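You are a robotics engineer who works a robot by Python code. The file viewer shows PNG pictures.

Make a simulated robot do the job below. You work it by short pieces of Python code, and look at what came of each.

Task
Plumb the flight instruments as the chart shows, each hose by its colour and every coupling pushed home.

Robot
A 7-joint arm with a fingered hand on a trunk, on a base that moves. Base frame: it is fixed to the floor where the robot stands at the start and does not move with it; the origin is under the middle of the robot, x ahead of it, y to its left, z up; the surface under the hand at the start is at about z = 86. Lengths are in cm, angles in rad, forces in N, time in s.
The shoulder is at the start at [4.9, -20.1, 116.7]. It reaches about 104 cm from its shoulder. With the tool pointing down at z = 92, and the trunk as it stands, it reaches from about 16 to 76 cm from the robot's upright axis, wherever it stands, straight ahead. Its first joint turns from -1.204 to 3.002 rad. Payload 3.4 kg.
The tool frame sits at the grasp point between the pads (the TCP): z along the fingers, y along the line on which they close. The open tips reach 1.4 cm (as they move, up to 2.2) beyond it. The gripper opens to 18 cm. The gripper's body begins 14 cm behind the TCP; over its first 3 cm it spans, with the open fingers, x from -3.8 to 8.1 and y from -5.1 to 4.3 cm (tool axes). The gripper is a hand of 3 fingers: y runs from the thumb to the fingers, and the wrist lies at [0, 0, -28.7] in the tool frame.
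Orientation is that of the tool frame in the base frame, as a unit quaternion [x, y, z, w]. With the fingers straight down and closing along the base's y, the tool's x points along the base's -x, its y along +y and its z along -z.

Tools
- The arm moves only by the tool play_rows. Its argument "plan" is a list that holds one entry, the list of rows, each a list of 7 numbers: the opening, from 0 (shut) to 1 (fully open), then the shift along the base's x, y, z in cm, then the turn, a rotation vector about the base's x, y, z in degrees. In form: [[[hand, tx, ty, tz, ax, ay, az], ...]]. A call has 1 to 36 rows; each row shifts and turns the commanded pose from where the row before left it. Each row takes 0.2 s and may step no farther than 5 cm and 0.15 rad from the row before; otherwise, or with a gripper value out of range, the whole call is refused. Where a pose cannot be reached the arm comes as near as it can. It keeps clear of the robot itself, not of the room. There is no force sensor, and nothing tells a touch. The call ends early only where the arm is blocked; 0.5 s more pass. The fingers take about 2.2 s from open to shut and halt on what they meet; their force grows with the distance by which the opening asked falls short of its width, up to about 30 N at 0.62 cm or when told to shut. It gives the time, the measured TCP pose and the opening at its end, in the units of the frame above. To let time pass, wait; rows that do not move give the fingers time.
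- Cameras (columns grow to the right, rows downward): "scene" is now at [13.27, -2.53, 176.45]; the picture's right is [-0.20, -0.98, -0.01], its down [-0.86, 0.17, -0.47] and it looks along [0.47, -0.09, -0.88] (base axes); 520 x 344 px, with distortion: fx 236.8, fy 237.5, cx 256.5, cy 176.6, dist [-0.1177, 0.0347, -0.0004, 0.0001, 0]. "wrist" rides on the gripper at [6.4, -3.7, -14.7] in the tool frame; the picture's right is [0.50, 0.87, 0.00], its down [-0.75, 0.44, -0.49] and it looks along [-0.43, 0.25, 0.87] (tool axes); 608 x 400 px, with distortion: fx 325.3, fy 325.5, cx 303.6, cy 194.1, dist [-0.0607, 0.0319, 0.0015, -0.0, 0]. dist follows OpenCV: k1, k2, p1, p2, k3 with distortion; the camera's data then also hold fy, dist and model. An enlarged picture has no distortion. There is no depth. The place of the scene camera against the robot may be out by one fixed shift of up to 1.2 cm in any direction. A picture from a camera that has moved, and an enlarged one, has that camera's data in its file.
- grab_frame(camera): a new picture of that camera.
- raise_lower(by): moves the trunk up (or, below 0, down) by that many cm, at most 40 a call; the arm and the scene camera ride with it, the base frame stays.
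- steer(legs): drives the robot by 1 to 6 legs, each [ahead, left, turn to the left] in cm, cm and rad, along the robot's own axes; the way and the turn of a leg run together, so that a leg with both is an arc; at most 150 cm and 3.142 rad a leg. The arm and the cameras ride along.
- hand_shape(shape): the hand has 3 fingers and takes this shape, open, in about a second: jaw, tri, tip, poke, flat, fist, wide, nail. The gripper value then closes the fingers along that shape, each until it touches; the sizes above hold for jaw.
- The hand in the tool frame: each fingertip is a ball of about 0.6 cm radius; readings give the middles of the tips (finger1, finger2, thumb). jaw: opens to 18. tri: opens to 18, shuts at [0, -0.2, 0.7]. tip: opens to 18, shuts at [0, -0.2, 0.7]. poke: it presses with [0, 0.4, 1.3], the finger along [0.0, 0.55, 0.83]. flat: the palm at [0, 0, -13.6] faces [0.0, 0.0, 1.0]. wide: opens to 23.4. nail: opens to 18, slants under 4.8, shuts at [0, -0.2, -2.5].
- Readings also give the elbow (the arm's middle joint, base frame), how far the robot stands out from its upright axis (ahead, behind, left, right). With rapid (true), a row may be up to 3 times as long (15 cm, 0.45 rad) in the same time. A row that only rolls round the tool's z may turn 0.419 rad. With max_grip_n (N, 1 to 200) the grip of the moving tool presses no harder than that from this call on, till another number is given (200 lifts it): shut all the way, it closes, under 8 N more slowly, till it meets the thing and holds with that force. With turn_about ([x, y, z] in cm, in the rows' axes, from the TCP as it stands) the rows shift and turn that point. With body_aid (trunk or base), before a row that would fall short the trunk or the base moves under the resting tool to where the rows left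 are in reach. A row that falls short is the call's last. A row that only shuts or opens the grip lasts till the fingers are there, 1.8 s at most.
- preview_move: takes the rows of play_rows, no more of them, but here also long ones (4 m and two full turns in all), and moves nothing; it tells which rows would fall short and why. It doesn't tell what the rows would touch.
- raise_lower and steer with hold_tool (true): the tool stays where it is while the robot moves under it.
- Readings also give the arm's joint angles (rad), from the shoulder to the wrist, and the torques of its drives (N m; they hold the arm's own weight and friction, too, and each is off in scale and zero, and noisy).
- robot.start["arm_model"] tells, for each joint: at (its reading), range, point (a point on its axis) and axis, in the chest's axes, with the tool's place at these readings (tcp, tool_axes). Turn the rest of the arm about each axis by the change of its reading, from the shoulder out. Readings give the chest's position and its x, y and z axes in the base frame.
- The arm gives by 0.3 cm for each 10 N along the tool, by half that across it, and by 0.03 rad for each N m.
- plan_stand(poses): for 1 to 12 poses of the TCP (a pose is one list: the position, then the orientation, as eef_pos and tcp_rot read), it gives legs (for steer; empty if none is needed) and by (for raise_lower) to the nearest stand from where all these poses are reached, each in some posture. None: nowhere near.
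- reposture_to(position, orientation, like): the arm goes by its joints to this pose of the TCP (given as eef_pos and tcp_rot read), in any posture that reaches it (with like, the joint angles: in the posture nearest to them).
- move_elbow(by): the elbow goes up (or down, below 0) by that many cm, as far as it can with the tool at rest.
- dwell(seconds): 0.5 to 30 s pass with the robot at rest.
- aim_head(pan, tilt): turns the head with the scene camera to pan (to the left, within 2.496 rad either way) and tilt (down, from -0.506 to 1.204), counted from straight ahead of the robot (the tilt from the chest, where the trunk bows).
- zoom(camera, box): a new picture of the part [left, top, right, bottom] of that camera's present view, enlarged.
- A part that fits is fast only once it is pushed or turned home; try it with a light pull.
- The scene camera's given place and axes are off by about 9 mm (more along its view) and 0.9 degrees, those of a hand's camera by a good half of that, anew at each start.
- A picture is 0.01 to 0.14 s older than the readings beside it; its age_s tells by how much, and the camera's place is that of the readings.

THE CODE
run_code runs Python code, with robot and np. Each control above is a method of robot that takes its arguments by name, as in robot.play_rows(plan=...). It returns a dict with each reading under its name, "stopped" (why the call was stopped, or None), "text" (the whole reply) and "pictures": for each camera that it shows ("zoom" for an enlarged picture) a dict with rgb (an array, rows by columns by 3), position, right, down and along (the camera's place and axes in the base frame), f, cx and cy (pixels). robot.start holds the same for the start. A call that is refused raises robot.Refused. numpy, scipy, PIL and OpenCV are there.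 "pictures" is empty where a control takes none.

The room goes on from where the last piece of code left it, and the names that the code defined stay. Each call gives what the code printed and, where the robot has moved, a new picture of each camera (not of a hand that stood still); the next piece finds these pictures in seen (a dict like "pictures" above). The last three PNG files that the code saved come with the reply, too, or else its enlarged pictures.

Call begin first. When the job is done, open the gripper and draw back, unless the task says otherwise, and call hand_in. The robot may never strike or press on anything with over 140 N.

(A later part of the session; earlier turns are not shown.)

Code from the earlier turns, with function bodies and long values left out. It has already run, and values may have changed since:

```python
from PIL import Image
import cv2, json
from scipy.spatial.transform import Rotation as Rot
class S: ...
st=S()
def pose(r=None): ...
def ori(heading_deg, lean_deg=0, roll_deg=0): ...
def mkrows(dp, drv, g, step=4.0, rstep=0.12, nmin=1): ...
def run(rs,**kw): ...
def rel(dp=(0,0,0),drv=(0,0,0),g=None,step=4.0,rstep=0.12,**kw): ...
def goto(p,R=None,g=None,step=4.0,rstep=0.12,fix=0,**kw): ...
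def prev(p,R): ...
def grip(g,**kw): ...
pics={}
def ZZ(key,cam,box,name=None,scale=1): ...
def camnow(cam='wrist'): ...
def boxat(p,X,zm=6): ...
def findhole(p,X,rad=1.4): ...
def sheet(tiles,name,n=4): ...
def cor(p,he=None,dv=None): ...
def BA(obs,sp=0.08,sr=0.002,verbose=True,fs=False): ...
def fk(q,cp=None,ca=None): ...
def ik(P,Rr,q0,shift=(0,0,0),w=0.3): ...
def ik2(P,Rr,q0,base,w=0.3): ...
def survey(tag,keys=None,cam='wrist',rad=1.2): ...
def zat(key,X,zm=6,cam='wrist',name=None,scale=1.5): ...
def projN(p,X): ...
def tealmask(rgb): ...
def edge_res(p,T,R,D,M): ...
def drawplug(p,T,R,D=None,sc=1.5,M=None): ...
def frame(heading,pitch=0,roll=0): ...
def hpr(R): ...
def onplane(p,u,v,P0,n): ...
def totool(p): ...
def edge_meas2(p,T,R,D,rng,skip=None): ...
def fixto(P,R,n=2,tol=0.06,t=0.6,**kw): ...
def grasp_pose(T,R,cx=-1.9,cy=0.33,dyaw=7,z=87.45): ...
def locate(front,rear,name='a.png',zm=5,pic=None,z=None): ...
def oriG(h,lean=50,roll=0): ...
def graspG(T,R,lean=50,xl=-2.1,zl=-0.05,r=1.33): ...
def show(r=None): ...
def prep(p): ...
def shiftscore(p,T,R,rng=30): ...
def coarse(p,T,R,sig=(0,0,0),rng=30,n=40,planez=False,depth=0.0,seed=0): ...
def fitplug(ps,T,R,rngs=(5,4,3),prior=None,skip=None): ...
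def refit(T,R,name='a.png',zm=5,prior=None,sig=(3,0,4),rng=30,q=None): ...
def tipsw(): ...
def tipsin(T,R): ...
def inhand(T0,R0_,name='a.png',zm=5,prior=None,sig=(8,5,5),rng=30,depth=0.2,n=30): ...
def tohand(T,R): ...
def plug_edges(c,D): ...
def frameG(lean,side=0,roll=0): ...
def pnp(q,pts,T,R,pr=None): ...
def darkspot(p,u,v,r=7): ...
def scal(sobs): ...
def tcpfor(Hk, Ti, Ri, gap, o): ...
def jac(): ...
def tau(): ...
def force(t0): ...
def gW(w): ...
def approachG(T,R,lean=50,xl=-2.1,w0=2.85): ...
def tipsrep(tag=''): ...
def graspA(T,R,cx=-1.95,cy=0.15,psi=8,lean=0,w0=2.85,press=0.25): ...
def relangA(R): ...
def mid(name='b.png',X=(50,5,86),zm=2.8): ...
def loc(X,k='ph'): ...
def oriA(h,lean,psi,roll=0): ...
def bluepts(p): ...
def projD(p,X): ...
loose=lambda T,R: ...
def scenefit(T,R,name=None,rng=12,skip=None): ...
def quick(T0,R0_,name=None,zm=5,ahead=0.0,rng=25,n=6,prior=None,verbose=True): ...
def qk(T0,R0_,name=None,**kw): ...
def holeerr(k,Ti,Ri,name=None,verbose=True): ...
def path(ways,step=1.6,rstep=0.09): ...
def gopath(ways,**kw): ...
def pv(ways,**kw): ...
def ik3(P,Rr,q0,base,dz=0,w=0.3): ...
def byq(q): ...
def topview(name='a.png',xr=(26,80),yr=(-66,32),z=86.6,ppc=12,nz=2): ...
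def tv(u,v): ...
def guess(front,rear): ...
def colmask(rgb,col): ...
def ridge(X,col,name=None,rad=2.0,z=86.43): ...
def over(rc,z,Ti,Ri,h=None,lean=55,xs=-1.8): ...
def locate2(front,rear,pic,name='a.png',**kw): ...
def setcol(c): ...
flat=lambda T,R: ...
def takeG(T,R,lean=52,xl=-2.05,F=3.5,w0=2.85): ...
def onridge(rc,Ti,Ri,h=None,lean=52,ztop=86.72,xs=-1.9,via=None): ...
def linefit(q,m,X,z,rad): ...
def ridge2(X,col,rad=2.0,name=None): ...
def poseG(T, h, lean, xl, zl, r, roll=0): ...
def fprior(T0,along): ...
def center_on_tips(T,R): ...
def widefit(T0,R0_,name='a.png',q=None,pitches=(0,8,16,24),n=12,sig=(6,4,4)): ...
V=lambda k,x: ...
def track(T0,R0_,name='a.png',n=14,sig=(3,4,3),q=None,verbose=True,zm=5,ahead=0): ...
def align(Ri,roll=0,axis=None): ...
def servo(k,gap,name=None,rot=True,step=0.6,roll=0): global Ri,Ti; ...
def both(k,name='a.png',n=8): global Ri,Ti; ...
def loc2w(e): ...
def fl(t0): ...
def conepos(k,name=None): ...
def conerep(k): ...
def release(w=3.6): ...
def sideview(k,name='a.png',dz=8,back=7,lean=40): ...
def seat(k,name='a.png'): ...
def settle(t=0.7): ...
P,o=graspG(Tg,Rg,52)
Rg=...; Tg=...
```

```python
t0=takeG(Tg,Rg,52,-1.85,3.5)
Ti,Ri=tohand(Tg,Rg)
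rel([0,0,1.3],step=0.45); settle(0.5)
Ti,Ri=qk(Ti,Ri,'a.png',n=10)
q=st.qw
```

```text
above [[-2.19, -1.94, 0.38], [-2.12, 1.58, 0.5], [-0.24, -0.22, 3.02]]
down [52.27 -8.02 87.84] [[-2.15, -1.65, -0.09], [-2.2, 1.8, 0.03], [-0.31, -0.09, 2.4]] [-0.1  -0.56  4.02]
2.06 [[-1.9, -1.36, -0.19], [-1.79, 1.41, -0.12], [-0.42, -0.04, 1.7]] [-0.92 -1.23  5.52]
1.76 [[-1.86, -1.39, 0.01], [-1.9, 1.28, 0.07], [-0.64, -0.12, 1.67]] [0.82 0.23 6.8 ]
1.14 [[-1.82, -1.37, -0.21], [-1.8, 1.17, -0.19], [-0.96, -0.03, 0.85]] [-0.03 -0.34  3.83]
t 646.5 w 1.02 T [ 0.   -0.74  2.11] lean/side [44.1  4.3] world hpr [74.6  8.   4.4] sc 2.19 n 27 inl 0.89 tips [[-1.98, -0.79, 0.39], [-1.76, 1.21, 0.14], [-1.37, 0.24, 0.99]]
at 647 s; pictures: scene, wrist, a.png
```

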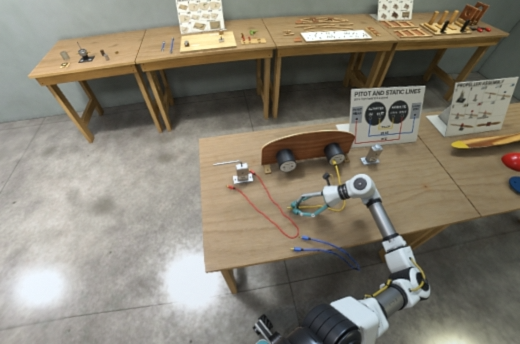

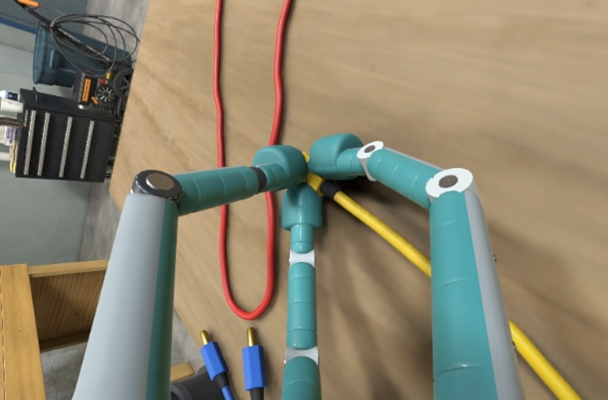

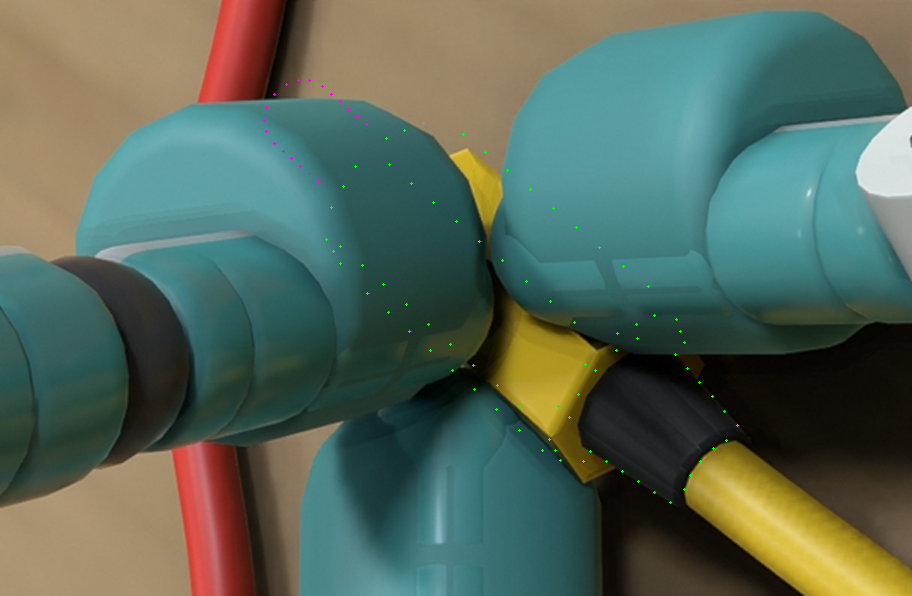

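```python
rel([0,0,-0.4],step=0.4); grip(gW(2.8)); settle(); rel([0,0,3],step=1.0); settle()
Tg,Rg=refit(Tg,Rg,'a.png',4.5,sig=(4,0,6),rng=60)
gopath([([51,-8,100],ori(70))],step=3,rstep=0.12); settle()
r=robot.hand_shape(shape='nail'); st.last=r; print(r['grip_width'],r['fingertips'])
for w in (4.8,3.5,2.5,2.0,1.5,1.0,0.0,2.5):
    grip(gW(w),max_grip_n=20); settle(0.5); print(w,st.last['grip_width'],st.last['fingertips'])
p=zat('s',pose()[0],6,'scene','b.png',2)
```

```text
plug [52.92 -6.69 86.72] [84.52 -0.19 -2.04] sc 3.65 74 med 0.45 inl 0.95 sd [0.   0.01 0.01] [0.16 0.23 0.07]
17.99 [[8.35, 4.8, 0.75], [-8.32, 4.81, 0.84], [0.01, -9.63, 0.82]]
4.8 4.82 [[2.68, 1.53, -2.55], [-2.58, 1.43, -2.4], [-0.04, -2.98, -2.54]]
3.5 3.51 [[1.96, 1.11, -2.49], [-2.08, 1.28, -2.52], [0.0, -2.41, -2.47]]
2.5 2.49 [[1.61, 0.99, -2.46], [-1.62, 0.87, -2.5], [-0.02, -1.86, -2.53]]
2.0 1.92 [[1.35, 0.74, -2.57], [-1.41, 0.82, -2.52], [-0.02, -1.64, -2.51]]
1.5 1.46 [[1.28, 0.7, -2.35], [-1.19, 0.7, -2.47], [-0.01, -1.41, -2.48]]
1.0 0.97 [[0.93, 0.61, -2.54], [-0.94, 0.61, -2.51], [0.03, -1.11, -2.48]]
0.0 0.0 [[0.45, 0.26, -2.58], [-0.42, 0.32, -2.62], [0.01, -0.34, -2.64]]
2.5 2.47 [[1.64, 0.9, -2.53], [-1.62, 0.82, -2.52], [0.01, -1.93, -2.45]]
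at 673 s; pictures: scene, wrist, a.png, b.png
```

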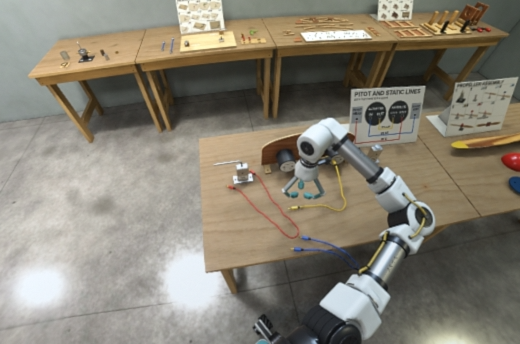

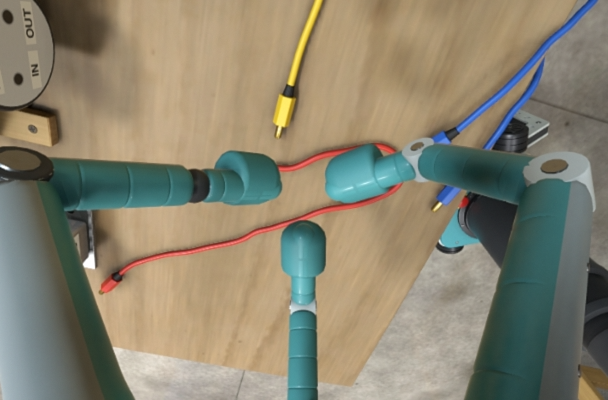

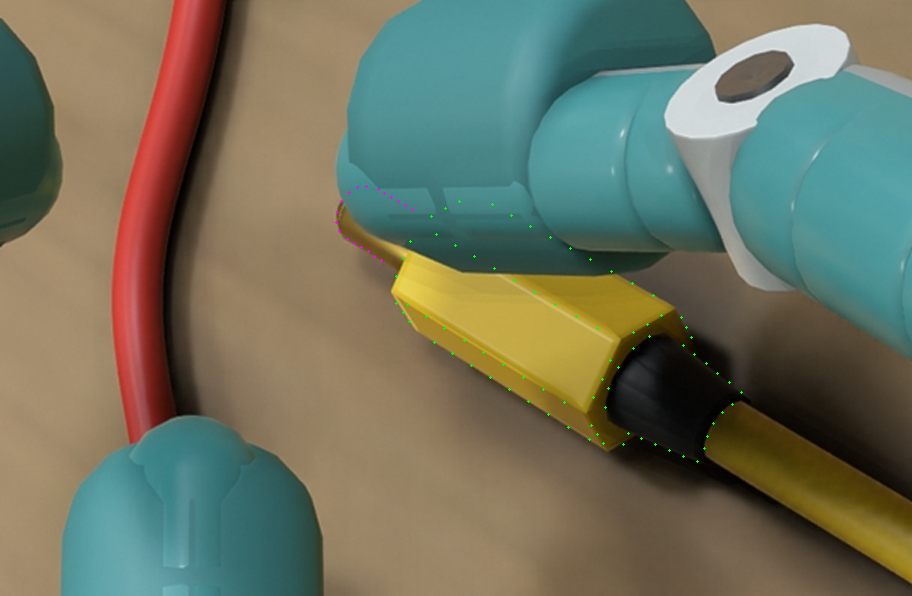

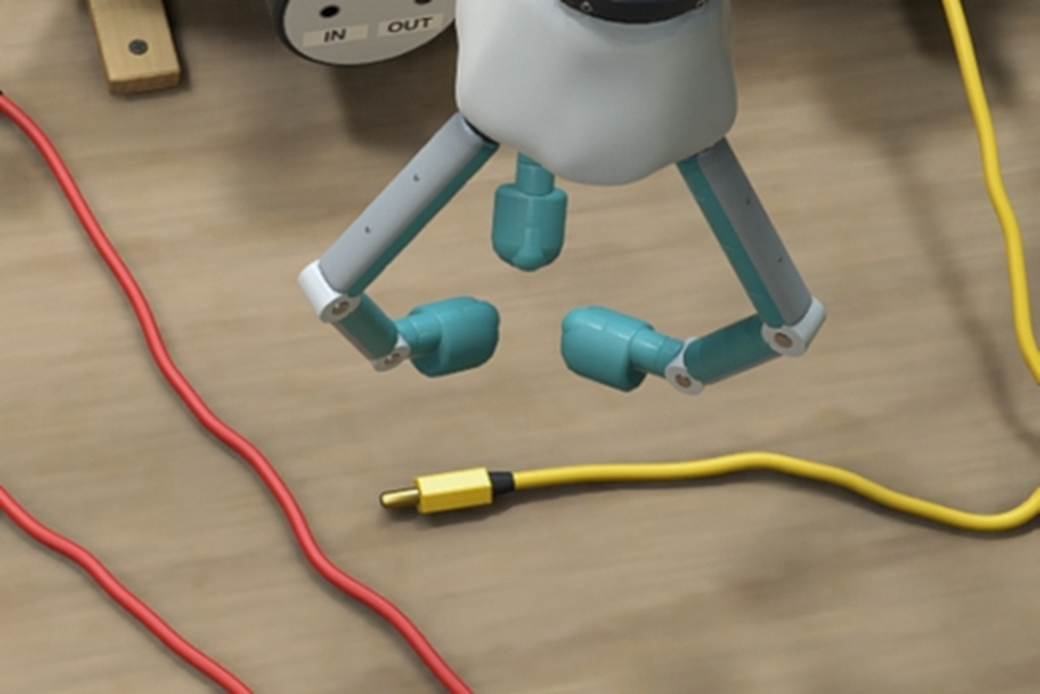

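```python
def nailpose(T,R,cx=-1.3,cy=0.3,psi=0,z=86.7):
    h=hpr(R)[0]; o=ori(h)*Rot.from_euler('z',-psi,degrees=True)
    P=np.array([T[0],T[1],0])+frame(h)@np.array([cx,cy,0]); P[2]=z-2.5
    return P,o
grip(gW(3.0))
P,o=nailpose(Tg,Rg)
fixto(P+[0,0,2.5],o,1,step=2.0); 
Tg,Rg=refit(Tg,Rg,'a.png',4.5,sig=(3,0,4),rng=40)
P,o=nailpose(Tg,Rg)
fixto(P+[0,0,1.0],o,2,step=0.5); t0=tau(); print(tipsin(Tg,Rg))
for i in range(6):
    rel([0,0,-0.25],step=0.25); settle(0.5); F=force(t0); print(tipsw()[:,2],F)
    if F[2]>2.5: break
print(tipsin(Tg,Rg)); p=zat('g',Tg-Rg[:,0]*1.3,4,'wrist','b.png')
```

```text
plug [52.83 -6.68 86.71] [84.41  0.34 -0.72] sc 4.79 99 med 0.26 inl 0.81 sd [0.   0.01 0.01] [0.13 0.22 0.05]
[[-3.29, 1.3, 1.28], [0.29, 1.31, 1.19], [-1.4, -2.04, 1.12]]
[87.69 87.63 87.6 ] [ 0.07  0.28 -0.17]
[87.39 87.33 87.38] [ 0.22 -0.17  1.67]
[86.99 86.93 86.89] [0.13 0.21 0.09]
[86.9  86.84 86.81] [0.12 0.06 0.29]
[86.7  86.71 86.73] [-0.14 -1.09  4.53]
[[-3.17, 1.12, 0.02], [0.36, 1.26, 0.01], [-1.44, -1.97, -0.01]]
at 688 s; pictures: scene, wrist, a.png, b.png
```

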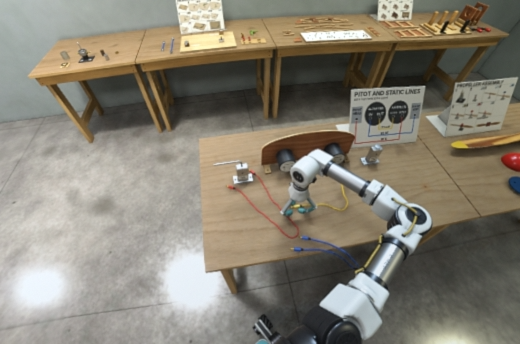

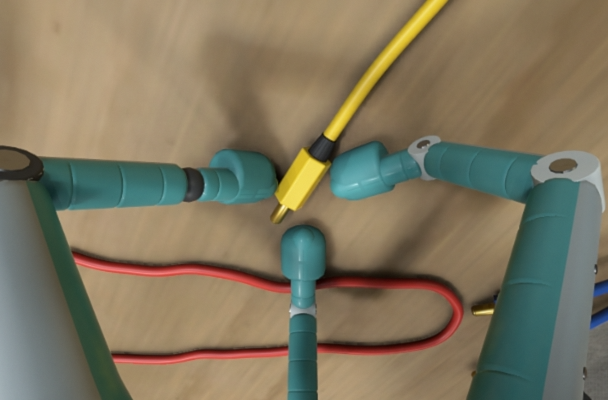

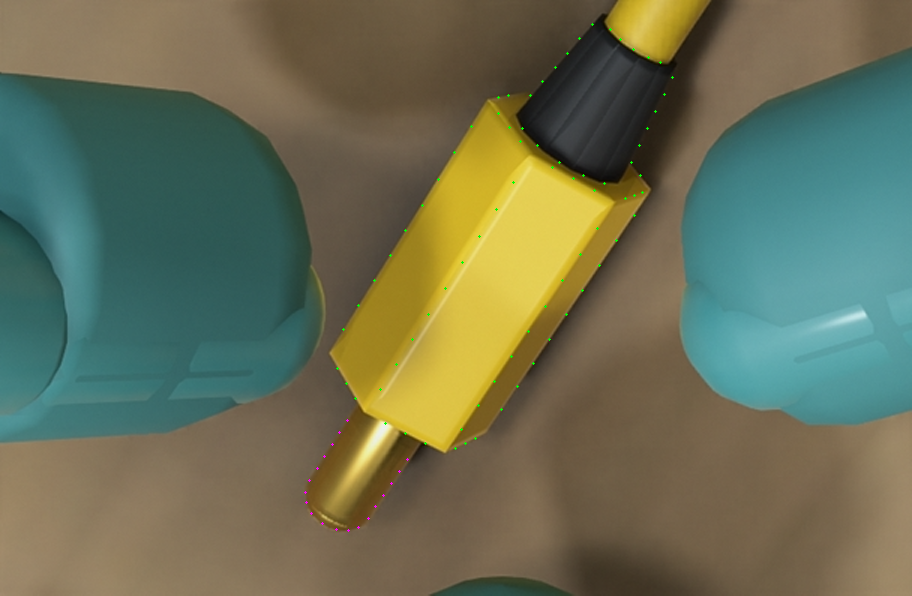

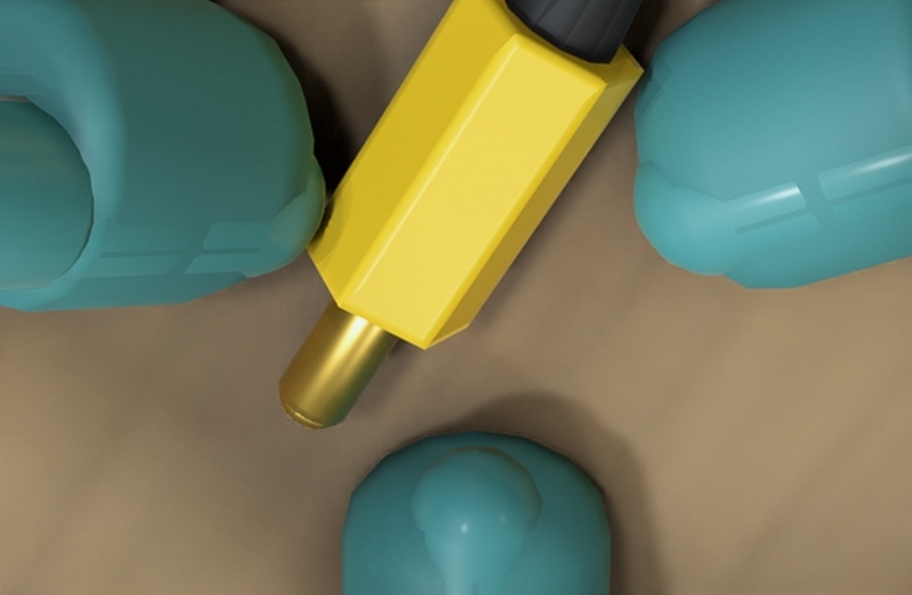

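```python
Tg2,Rg2=refit(Tg,Rg,'a.png',4.5,sig=(3,0,5),rng=70); print(tipsin(Tg2,Rg2))
q=cor(pics['g']); im=q['rgb'].copy()
for t in tipsw():
    u=projN(q,t)[0]; rr=q['f']*0.6/np.linalg.norm(t-q['position']); cv2.circle(im,(int(u[0]),int(u[1])),int(rr),(255,0,0),1)
Image.fromarray(im).resize((912,600)).save('b.png')
```

```text
plug [53.31 -7.68 86.73] [84.5   0.78  2.52] sc 1.74 51 med 0.62 inl 0.61 sd [0.   0.01 0.01] [0.38 0.17 0.12]
[[-2.22, 1.69, -0.07], [1.31, 1.83, -0.11], [-0.49, -1.4, 0.07]]
at 688 s; pictures: a.png, b.png
```

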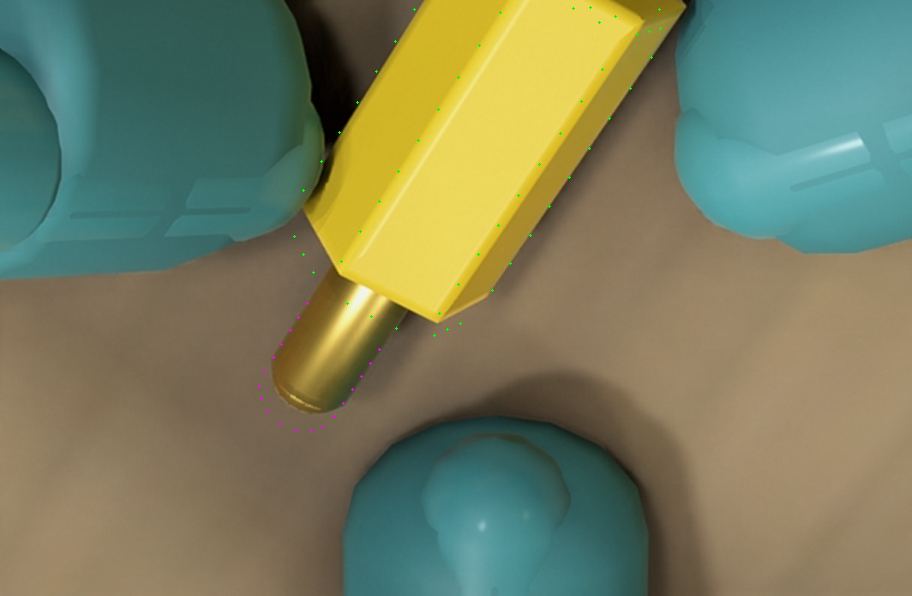

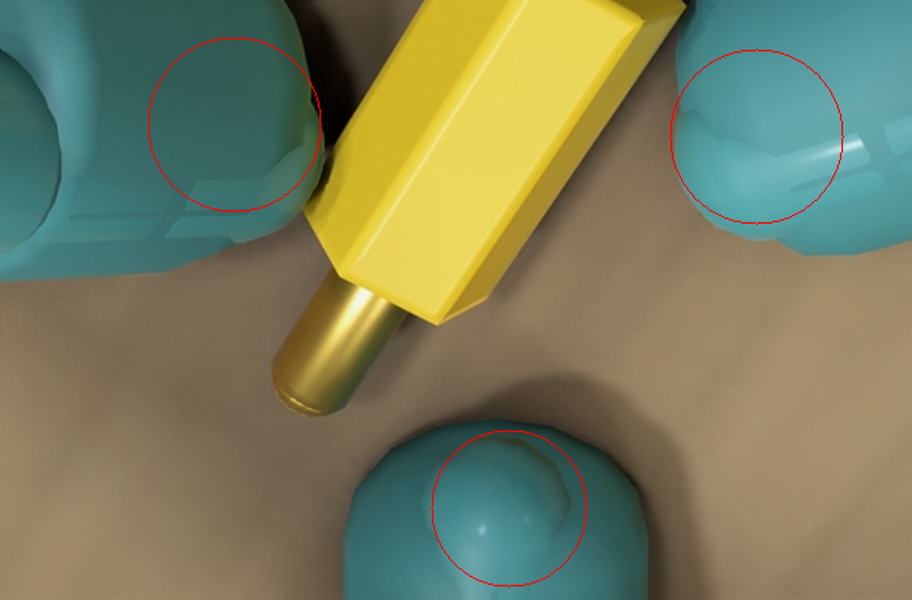

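```python
rel([0,0,2.0],step=0.7); grip(gW(3.6)); settle()
Tg,Rg=refit(Tg2,Rg2,'a.png',4.0,sig=(3,0,4),rng=50)
P,o=nailpose(Tg,Rg,-1.3,0.45)
fixto(P+[0,0,1.5],o,2,step=0.7); t0=tau(); print(tipsin(Tg,Rg))
rel([0,0,P[2]-pose()[0][2]-0.05],step=0.3); settle(0.5); print(tipsw()[:,2],force(t0),tipsin(Tg,Rg))
Tg,Rg=refit(Tg,Rg,'a.png',3.5,sig=(3,0,4),rng=50); print(tipsin(Tg,Rg))
```

```text
plug [53.83 -8.07 86.75] [78.12 -0.16  5.53] sc 0.92 20 med 0.96 inl 0.70 sd [0.01 0.01 0.01] [0.47 0.41 0.17]
[[-3.43, 1.75, 1.19], [0.8, 1.76, 1.14], [-1.28, -1.94, 1.57]]
[86.64 86.58 86.68] [-0.17 -0.09  2.06] [[-3.54, 1.77, -0.29], [0.69, 1.78, -0.34], [-1.38, -1.88, 0.11]]
plug [54.18 -9.02 86.73] [79.73  1.22  2.67] sc 1.96 64 med 0.71 inl 0.80 sd [0.   0.01 0.01] [0.39 0.22 0.1 ]
[[-2.62, 2.39, -0.15], [1.61, 2.28, -0.29], [-0.57, -1.33, 0.02]]
at 697 s; pictures: scene, wrist, a.png
```

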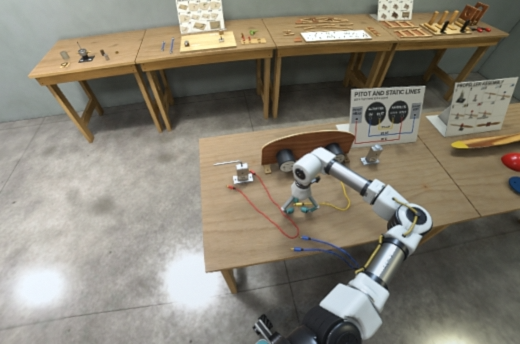

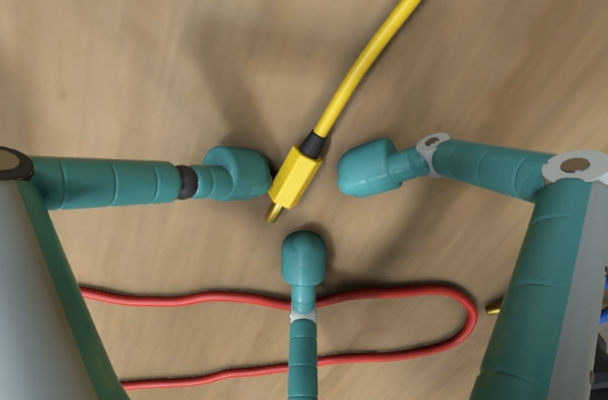

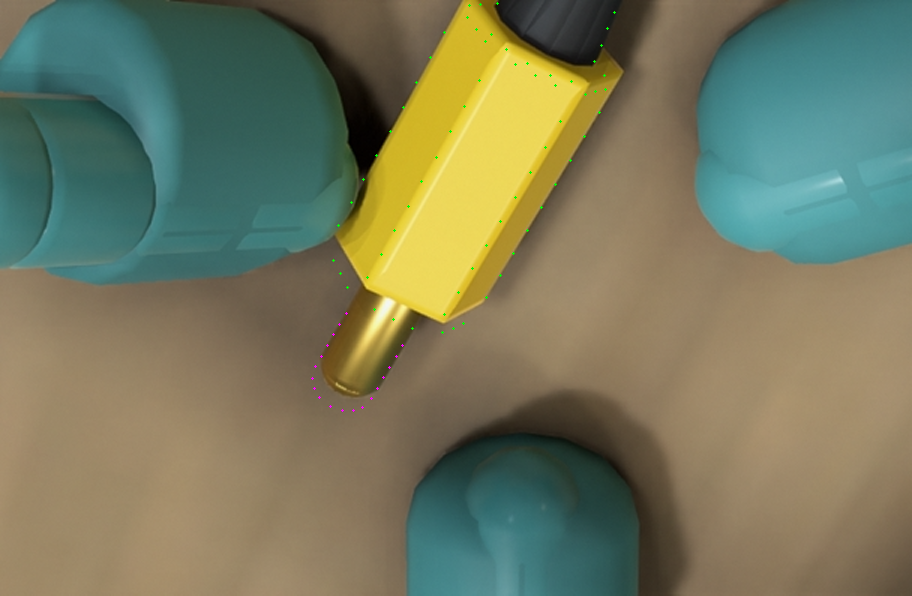

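```python
p=zat('s',[52,-18,87],4,'scene','b.png',2)
rel([0,0,4.0],step=0.7); settle()
for i in range(3):
    Tg,Rg=refit(Tg,Rg,'a.png',3.5,sig=(3,0,5),rng=60); settle(3)
p=zat('s',[52,-18,87],4,'scene','c.png',2)
```

```text
plug [54.1  -9.19 86.69] [79.89 -0.    2.96] sc 4.65 96 med 0.53 inl 0.94 sd [0.   0.01 0.01] [0.21 0.25 0.06]
plug [54.11 -9.19 86.69] [79.82  0.03  2.77] sc 4.67 96 med 0.53 inl 0.90 sd [0.   0.01 0.01] [0.21 0.24 0.07]
plug [54.11 -9.2  86.71] [79.86 -0.04 -2.26] sc 4.66 96 med 0.46 inl 0.94 sd [0.   0.01 0.01] [0.21 0.22 0.06]
at 708 s; pictures: scene, wrist, b.png, a.png, c.png
```

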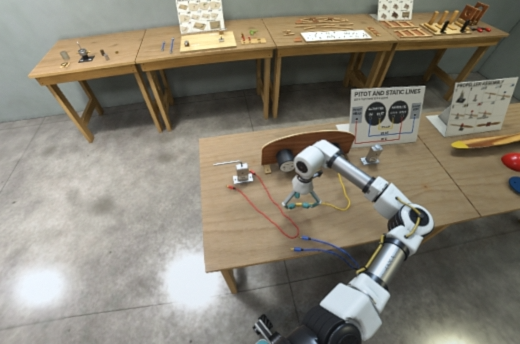

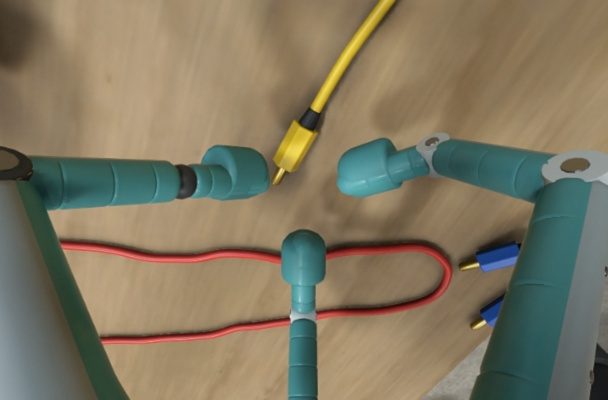

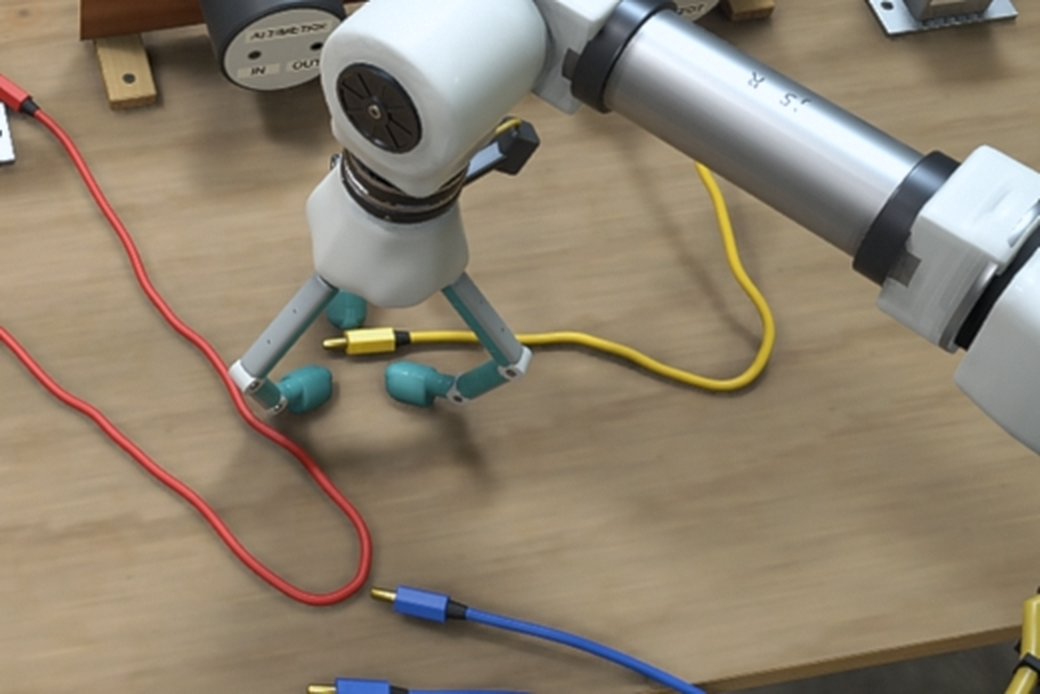

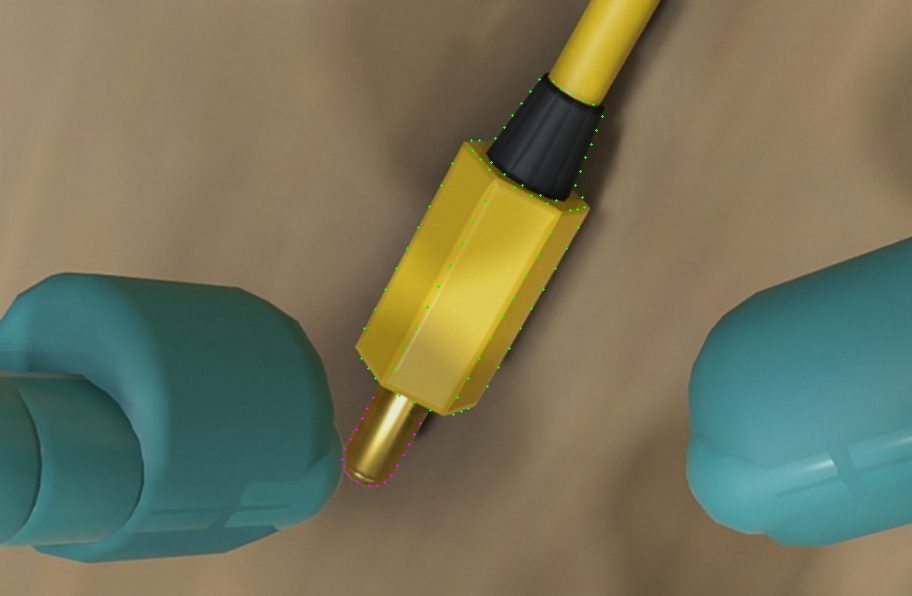

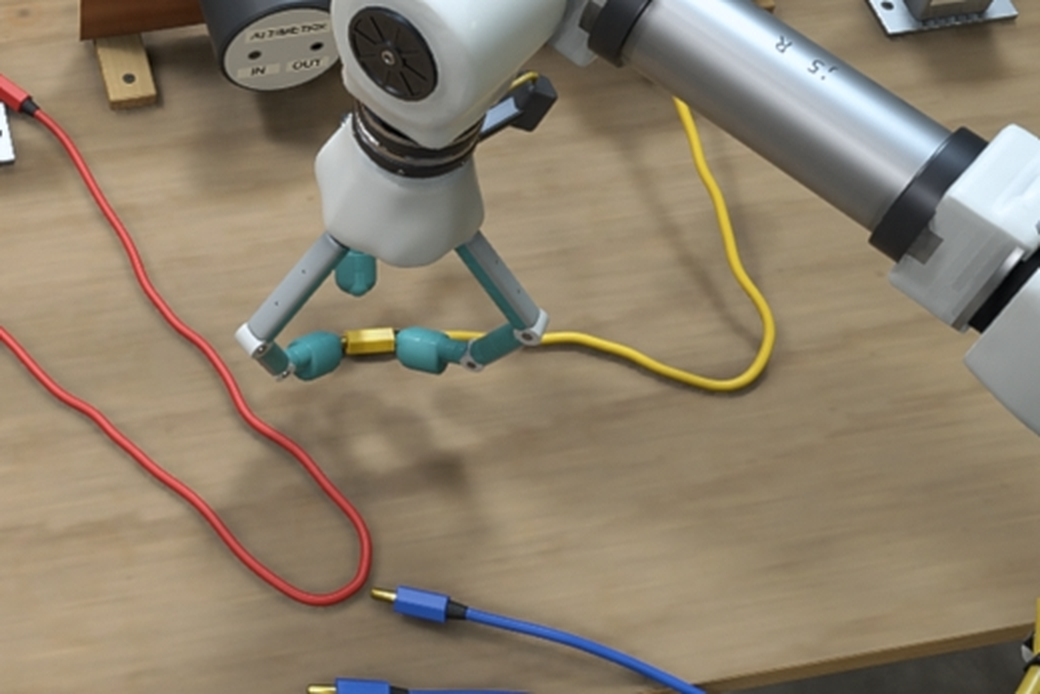

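```python
P,o=nailpose(Tg,Rg,-1.3,0.58)
fixto(P+[0,0,1.6],o,2,step=0.8); t0=tau(); print(tipsin(Tg,Rg))
rel([0,0,P[2]-pose()[0][2]-0.05],step=0.3); settle(0.5); print(tipsw()[:,2],force(t0),tipsin(Tg,Rg))
Tg2,Rg2=refit(Tg,Rg,'a.png',3.0,sig=(3,0,4),rng=50); print(tipsin(Tg2,Rg2))
```

```text
[[-3.43, 1.74, 1.59], [0.8, 1.74, 1.57], [-1.3, -1.96, 1.41]]
[86.84 86.8  86.84] [-0.26 -0.28  1.07] [[-3.46, 1.67, 0.2], [0.77, 1.68, 0.16], [-1.34, -1.89, 0.06]]
plug [54.33 -9.11 86.7 ] [79.67  0.15 -1.77] sc 4.83 99 med 0.29 inl 0.86 sd [0.   0.01 0.01] [0.16 0.21 0.06]
[[-3.59, 1.87, 0.2], [0.64, 1.88, 0.16], [-1.46, -1.69, 0.09]]
at 714 s; pictures: scene, wrist, a.png
```

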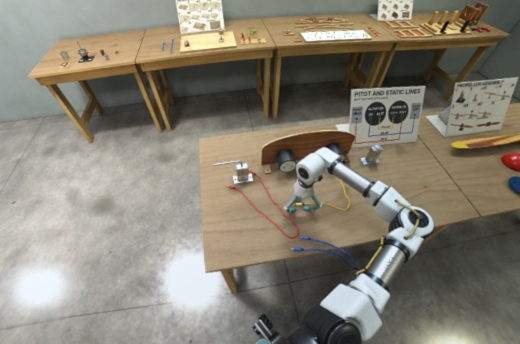

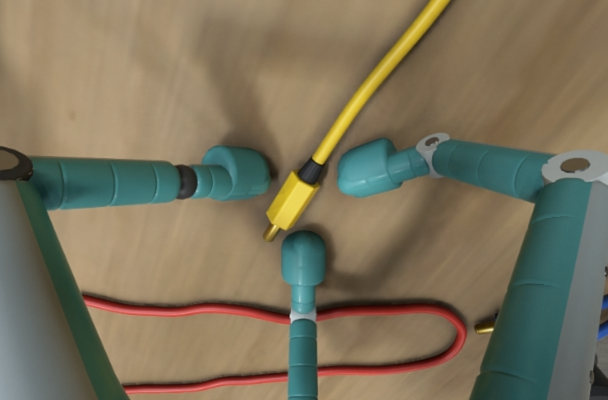

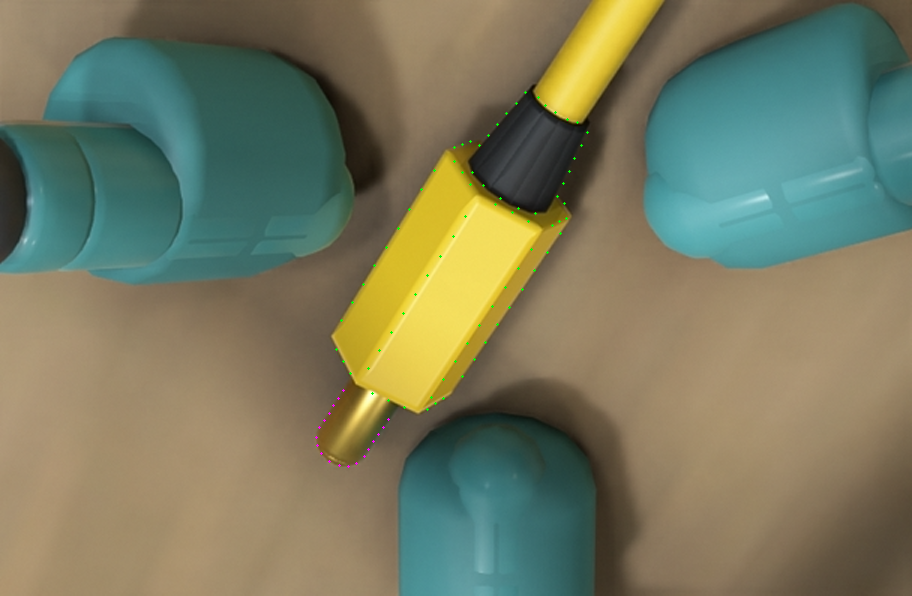

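```python
Tg,Rg=Tg2,Rg2; F=frame(hpr(Rg)[0])
rel(F@np.array([0.1,-0.2,-0.25]),step=0.2); settle(0.5); print(force(t0),tipsin(Tg,Rg))
grip(0.0,max_grip_n=5); settle(0.6); print(st.last['grip_width'],force(t0),tipsin(Tg,Rg))
p=zat('g',Tg-Rg[:,0]*1.3,3.5,'wrist','a.png')
rel([0,0,1.6],step=0.8); settle(1.0); print(st.last['grip_width'],st.last['fingertips'])
p=zat('g',Tg-Rg[:,0]*1.3+[0,0,1.4],3.5,'wrist','b.png')
settle(3); print(st.last['grip_width'])
p=zat('s',Tg,6,'scene','c.png',2)
```

```text
[-0.72 -1.27  4.44] [[-3.42, 1.7, 0.17], [0.81, 1.71, 0.14], [-1.27, -1.84, 0.12]]
1.82 [ 1.08 -0.37  3.47] [[-2.26, 1.13, 0.08], [0.09, 1.14, 0.15], [-1.15, -1.09, 0.07]]
1.54 [[1.11, 0.71, -2.54], [-1.24, 0.71, -2.53], [0.02, -1.39, -2.48]]
1.55
at 722 s; pictures: scene, wrist, a.png, b.png, c.png
```

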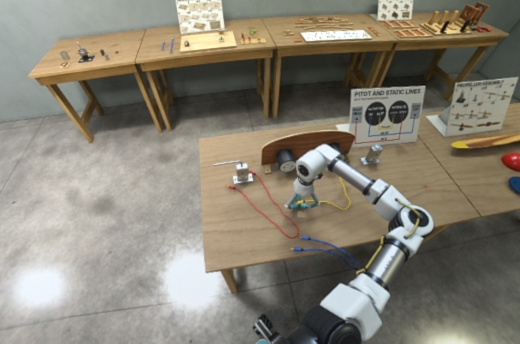

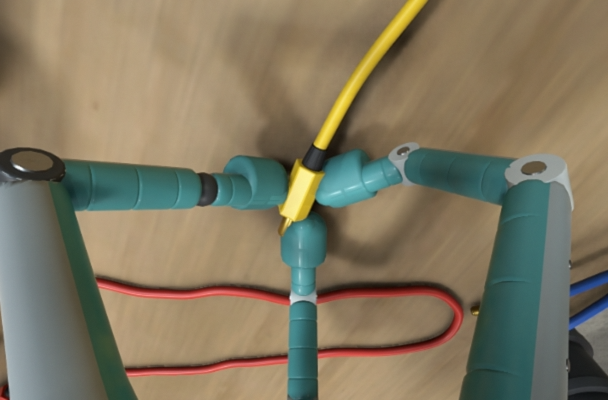

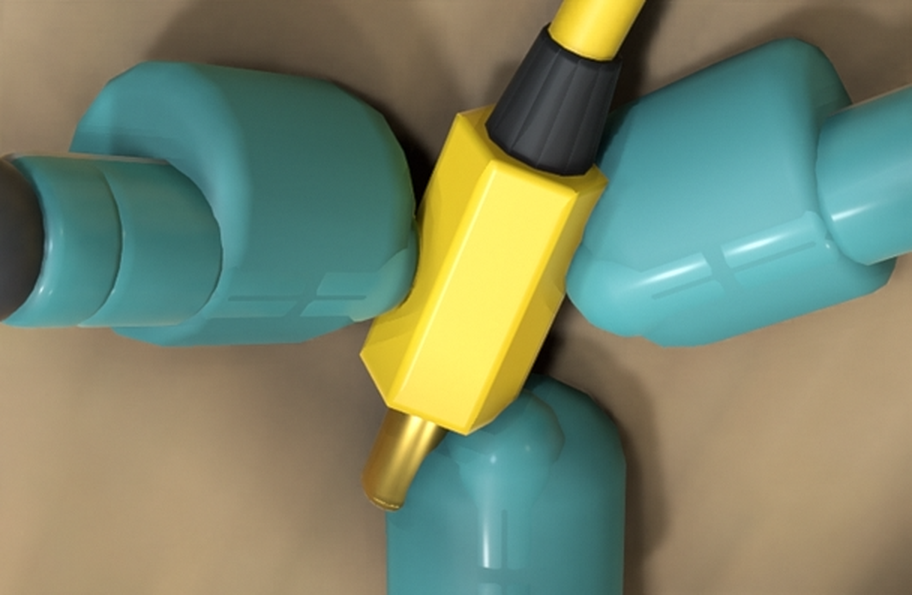

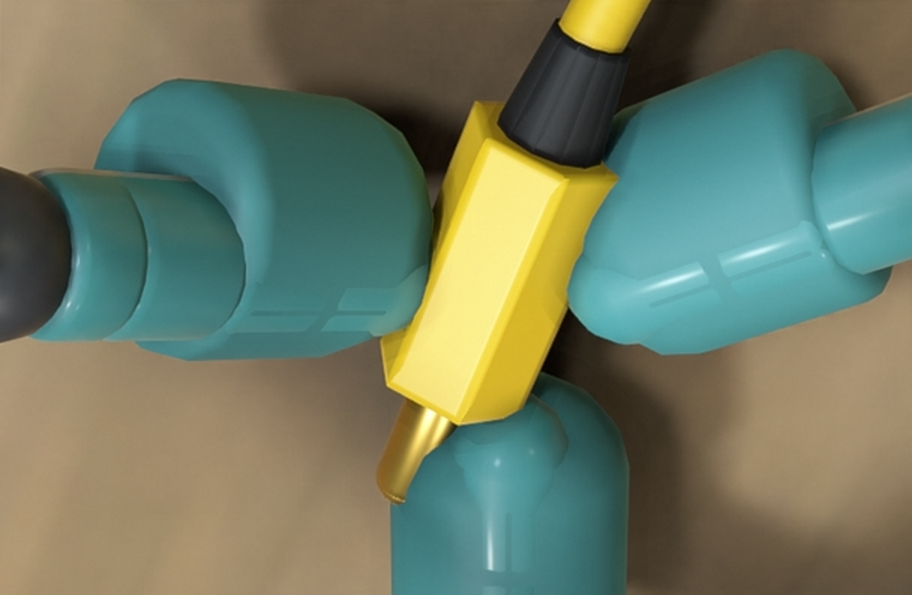

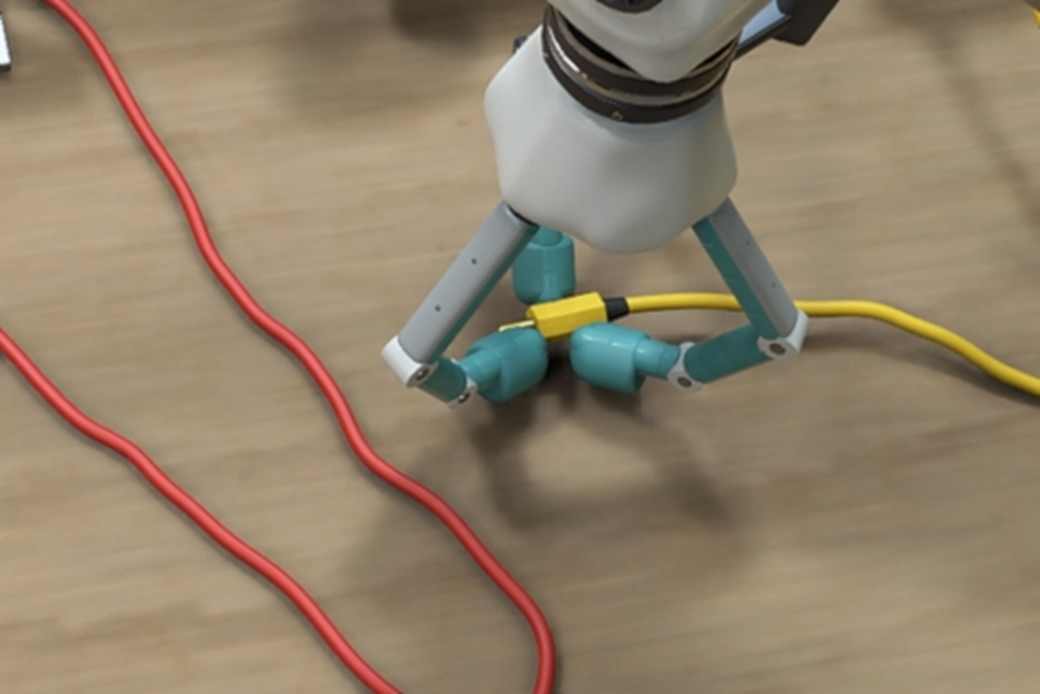

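```python
def nailfit(T0,R0_,name='a.png',n=30,sig=(20,8,8)):
    # T0,R0_ in tool frame
    b=boxat(st.w0,T0-R0_[:,0]*1.0,3.5); st.qw=cor(ZZ('ih','wrist',b)); q=totool(st.qw); st.q=q; best=None
    for seed in range(3):
        sc,T,R=coarse(q,T0,R0_,sig,40,n=n,seed=seed,depth=0.3)
        T,R,_,info=fitplug([q],T,R,prior=lambda T_,R_: np.array([((T_-T0)@q['along'])/0.4])); sc2=shiftscore(q,T,R,0)[0]
        if best is None or sc2>best[0]: best=(sc2,T,R,info)
    sc,T,R,info=best; P,Rw=pose()
    if name: Image.fromarray(drawplug(q,T,R)).save(name)
    print('w %.2f'%st.last['grip_width'],'Ti',T,'world',P+Rw.apply(T),hpr(Rw.as_matrix()@R).round(1),'sc %.2f n %d inl %.2f'%(sc,info['n'],info['inl']),'tips',np.array([R.T@(np.array(t)-T) for t in st.last['fingertips']]).round(2).tolist())
    return T,R
P,Rw=pose(); Rw0=frame(hpr(Rg)[0]+10,-8,0); C=P+Rw.apply([0,-0.1,-3.1])
Ti,Ri=nailfit(*tohand(C+Rw0[:,0]*1.3,Rw0))
for X in ([53,-2],[55.5,-1.4],[58,-0.5]): c,hh=ridge(X,'red',None,1.5)
```

```text
w 1.55 Ti [-1.03 -0.08 -2.17] world [53.87 -9.37 87.78] [ 89.    3.6 -40.1] sc 3.27 n 55 inl 0.78 tips [[-1.95, 0.55, 1.03], [0.21, 0.23, 0.68], [-1.25, -1.22, -0.33]]
ridge [53.   -1.96 86.43] heading 3.3 width 0.82
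ridge [55.53 -1.5  86.43] heading 17.9 width 0.84
ridge [57.92 -0.34 86.43] heading 26.1 width 0.84
at 722 s; pictures: a.png
```

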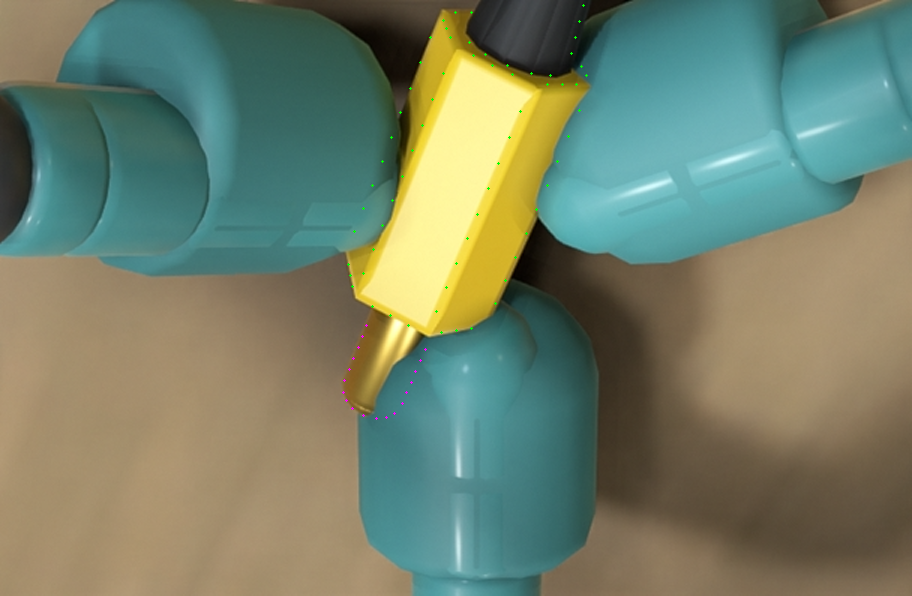

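```python
def nailover(rc,h,ztip,xs=-1.0):
    o=ori(h); X=Ti+Ri[:,0]*xs; P=np.array([rc[0],rc[1],0])-o.apply(X); P[2]=ztip-2.5; return P,o
rc=np.array([55.6,-1.45])
P,o=nailover(rc,68,88.9); d=frame(75)[:,0]
gopath([(pose()[0]+[0,0,0.6],pose()[1]),(P+d*3.0,o),(P,o)],step=1.0,rstep=0.06); settle(0.6)
Ti,Ri=nailfit(Ti,Ri,'a.png',n=15,sig=(8,5,5))
p=zat('s',[54,-8,87],4,'scene','b.png',2)
```

```text
w 1.56 Ti [-0.93 -0.11 -2.23] world [55.72 -0.69 88.46] [ 78.    0.5 -43.4] sc 3.83 n 68 inl 0.82 tips [[-1.85, 0.6, 0.97], [0.3, 0.23, 0.67], [-1.17, -1.09, -0.49]]
at 727 s; pictures: scene, wrist, a.png, b.png
```

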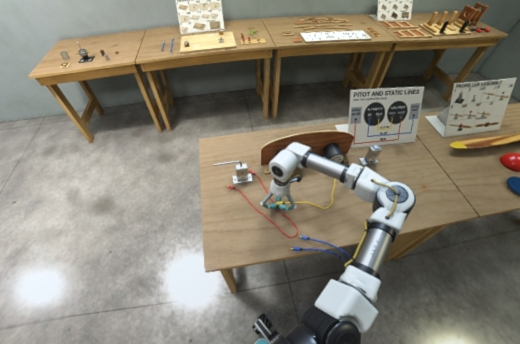

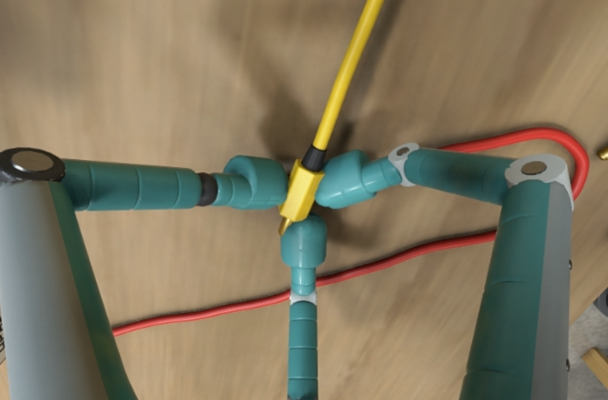

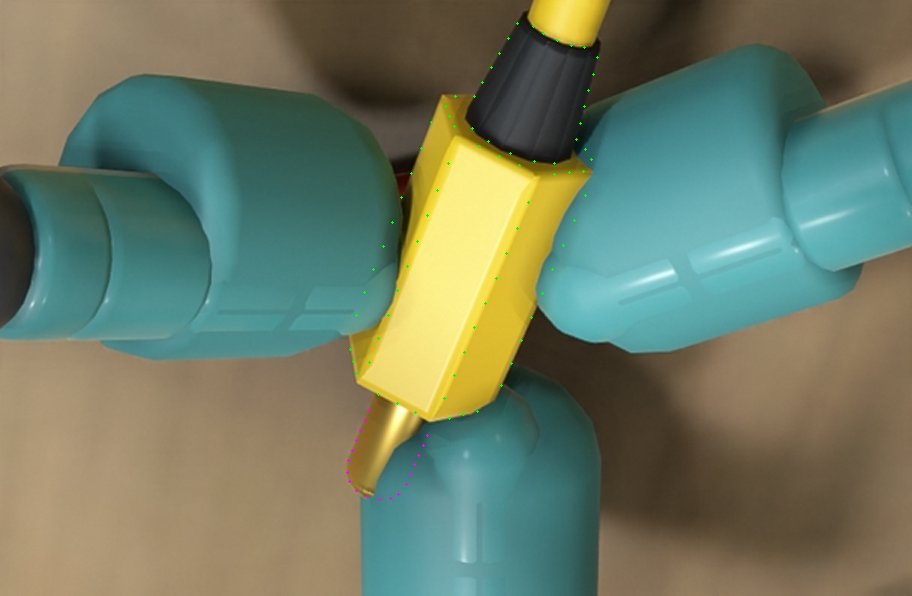

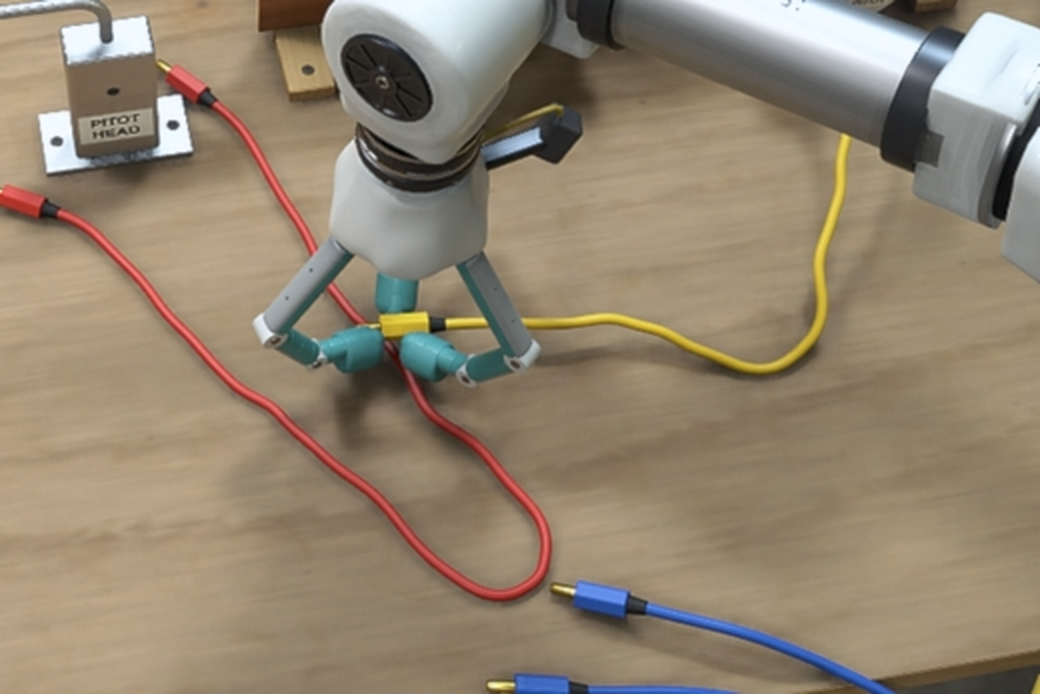

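```python
P,o=nailover(rc,68,87.5,-1.15); t0=tau()
goto(P,o,step=0.35); settle(0.6); print(force(t0),tipsw()[:,2])
Pw,Rw=pose(); Tg,Rg=Pw+Rw.apply(Ti),Rw.as_matrix()@Ri
rel(g=gW(2.2)); rel(g=gW(3.5)); settle(0.8); rel([0,0,3.5],step=0.8); settle(1.0)
Tg,Rg=refit(Tg,frame(hpr(Rg)[0]),'a.png',3.5,sig=(15,6,8),rng=70,prior=lambda T,R:np.array([(T[2]-87.35)/0.15]))
c,dv=linefit(cor(pics['g']),colmask(pics['g']['rgb'],'red'),Tg-Rg[:,0]*1.3,86.43,3.0); F_=frame(hpr(Rg)[0]); print('ridge in plug frame',F_.T@(c-Tg),F_.T@dv)
```

```text
[-0.15  0.33 -0.61] [87.57 87.65 87.7 ]
plug [57.23 -0.22 87.35] [75.96 -4.39  4.98] sc 0.96 20 med 0.97 inl 0.50 sd [0.02 0.03 0.07] [1.17 0.69 0.62]
ridge in plug frame [-1.14  0.1  -0.92] [ 0.56 -0.83  0.  ]
at 734 s; pictures: scene, wrist, a.png
```

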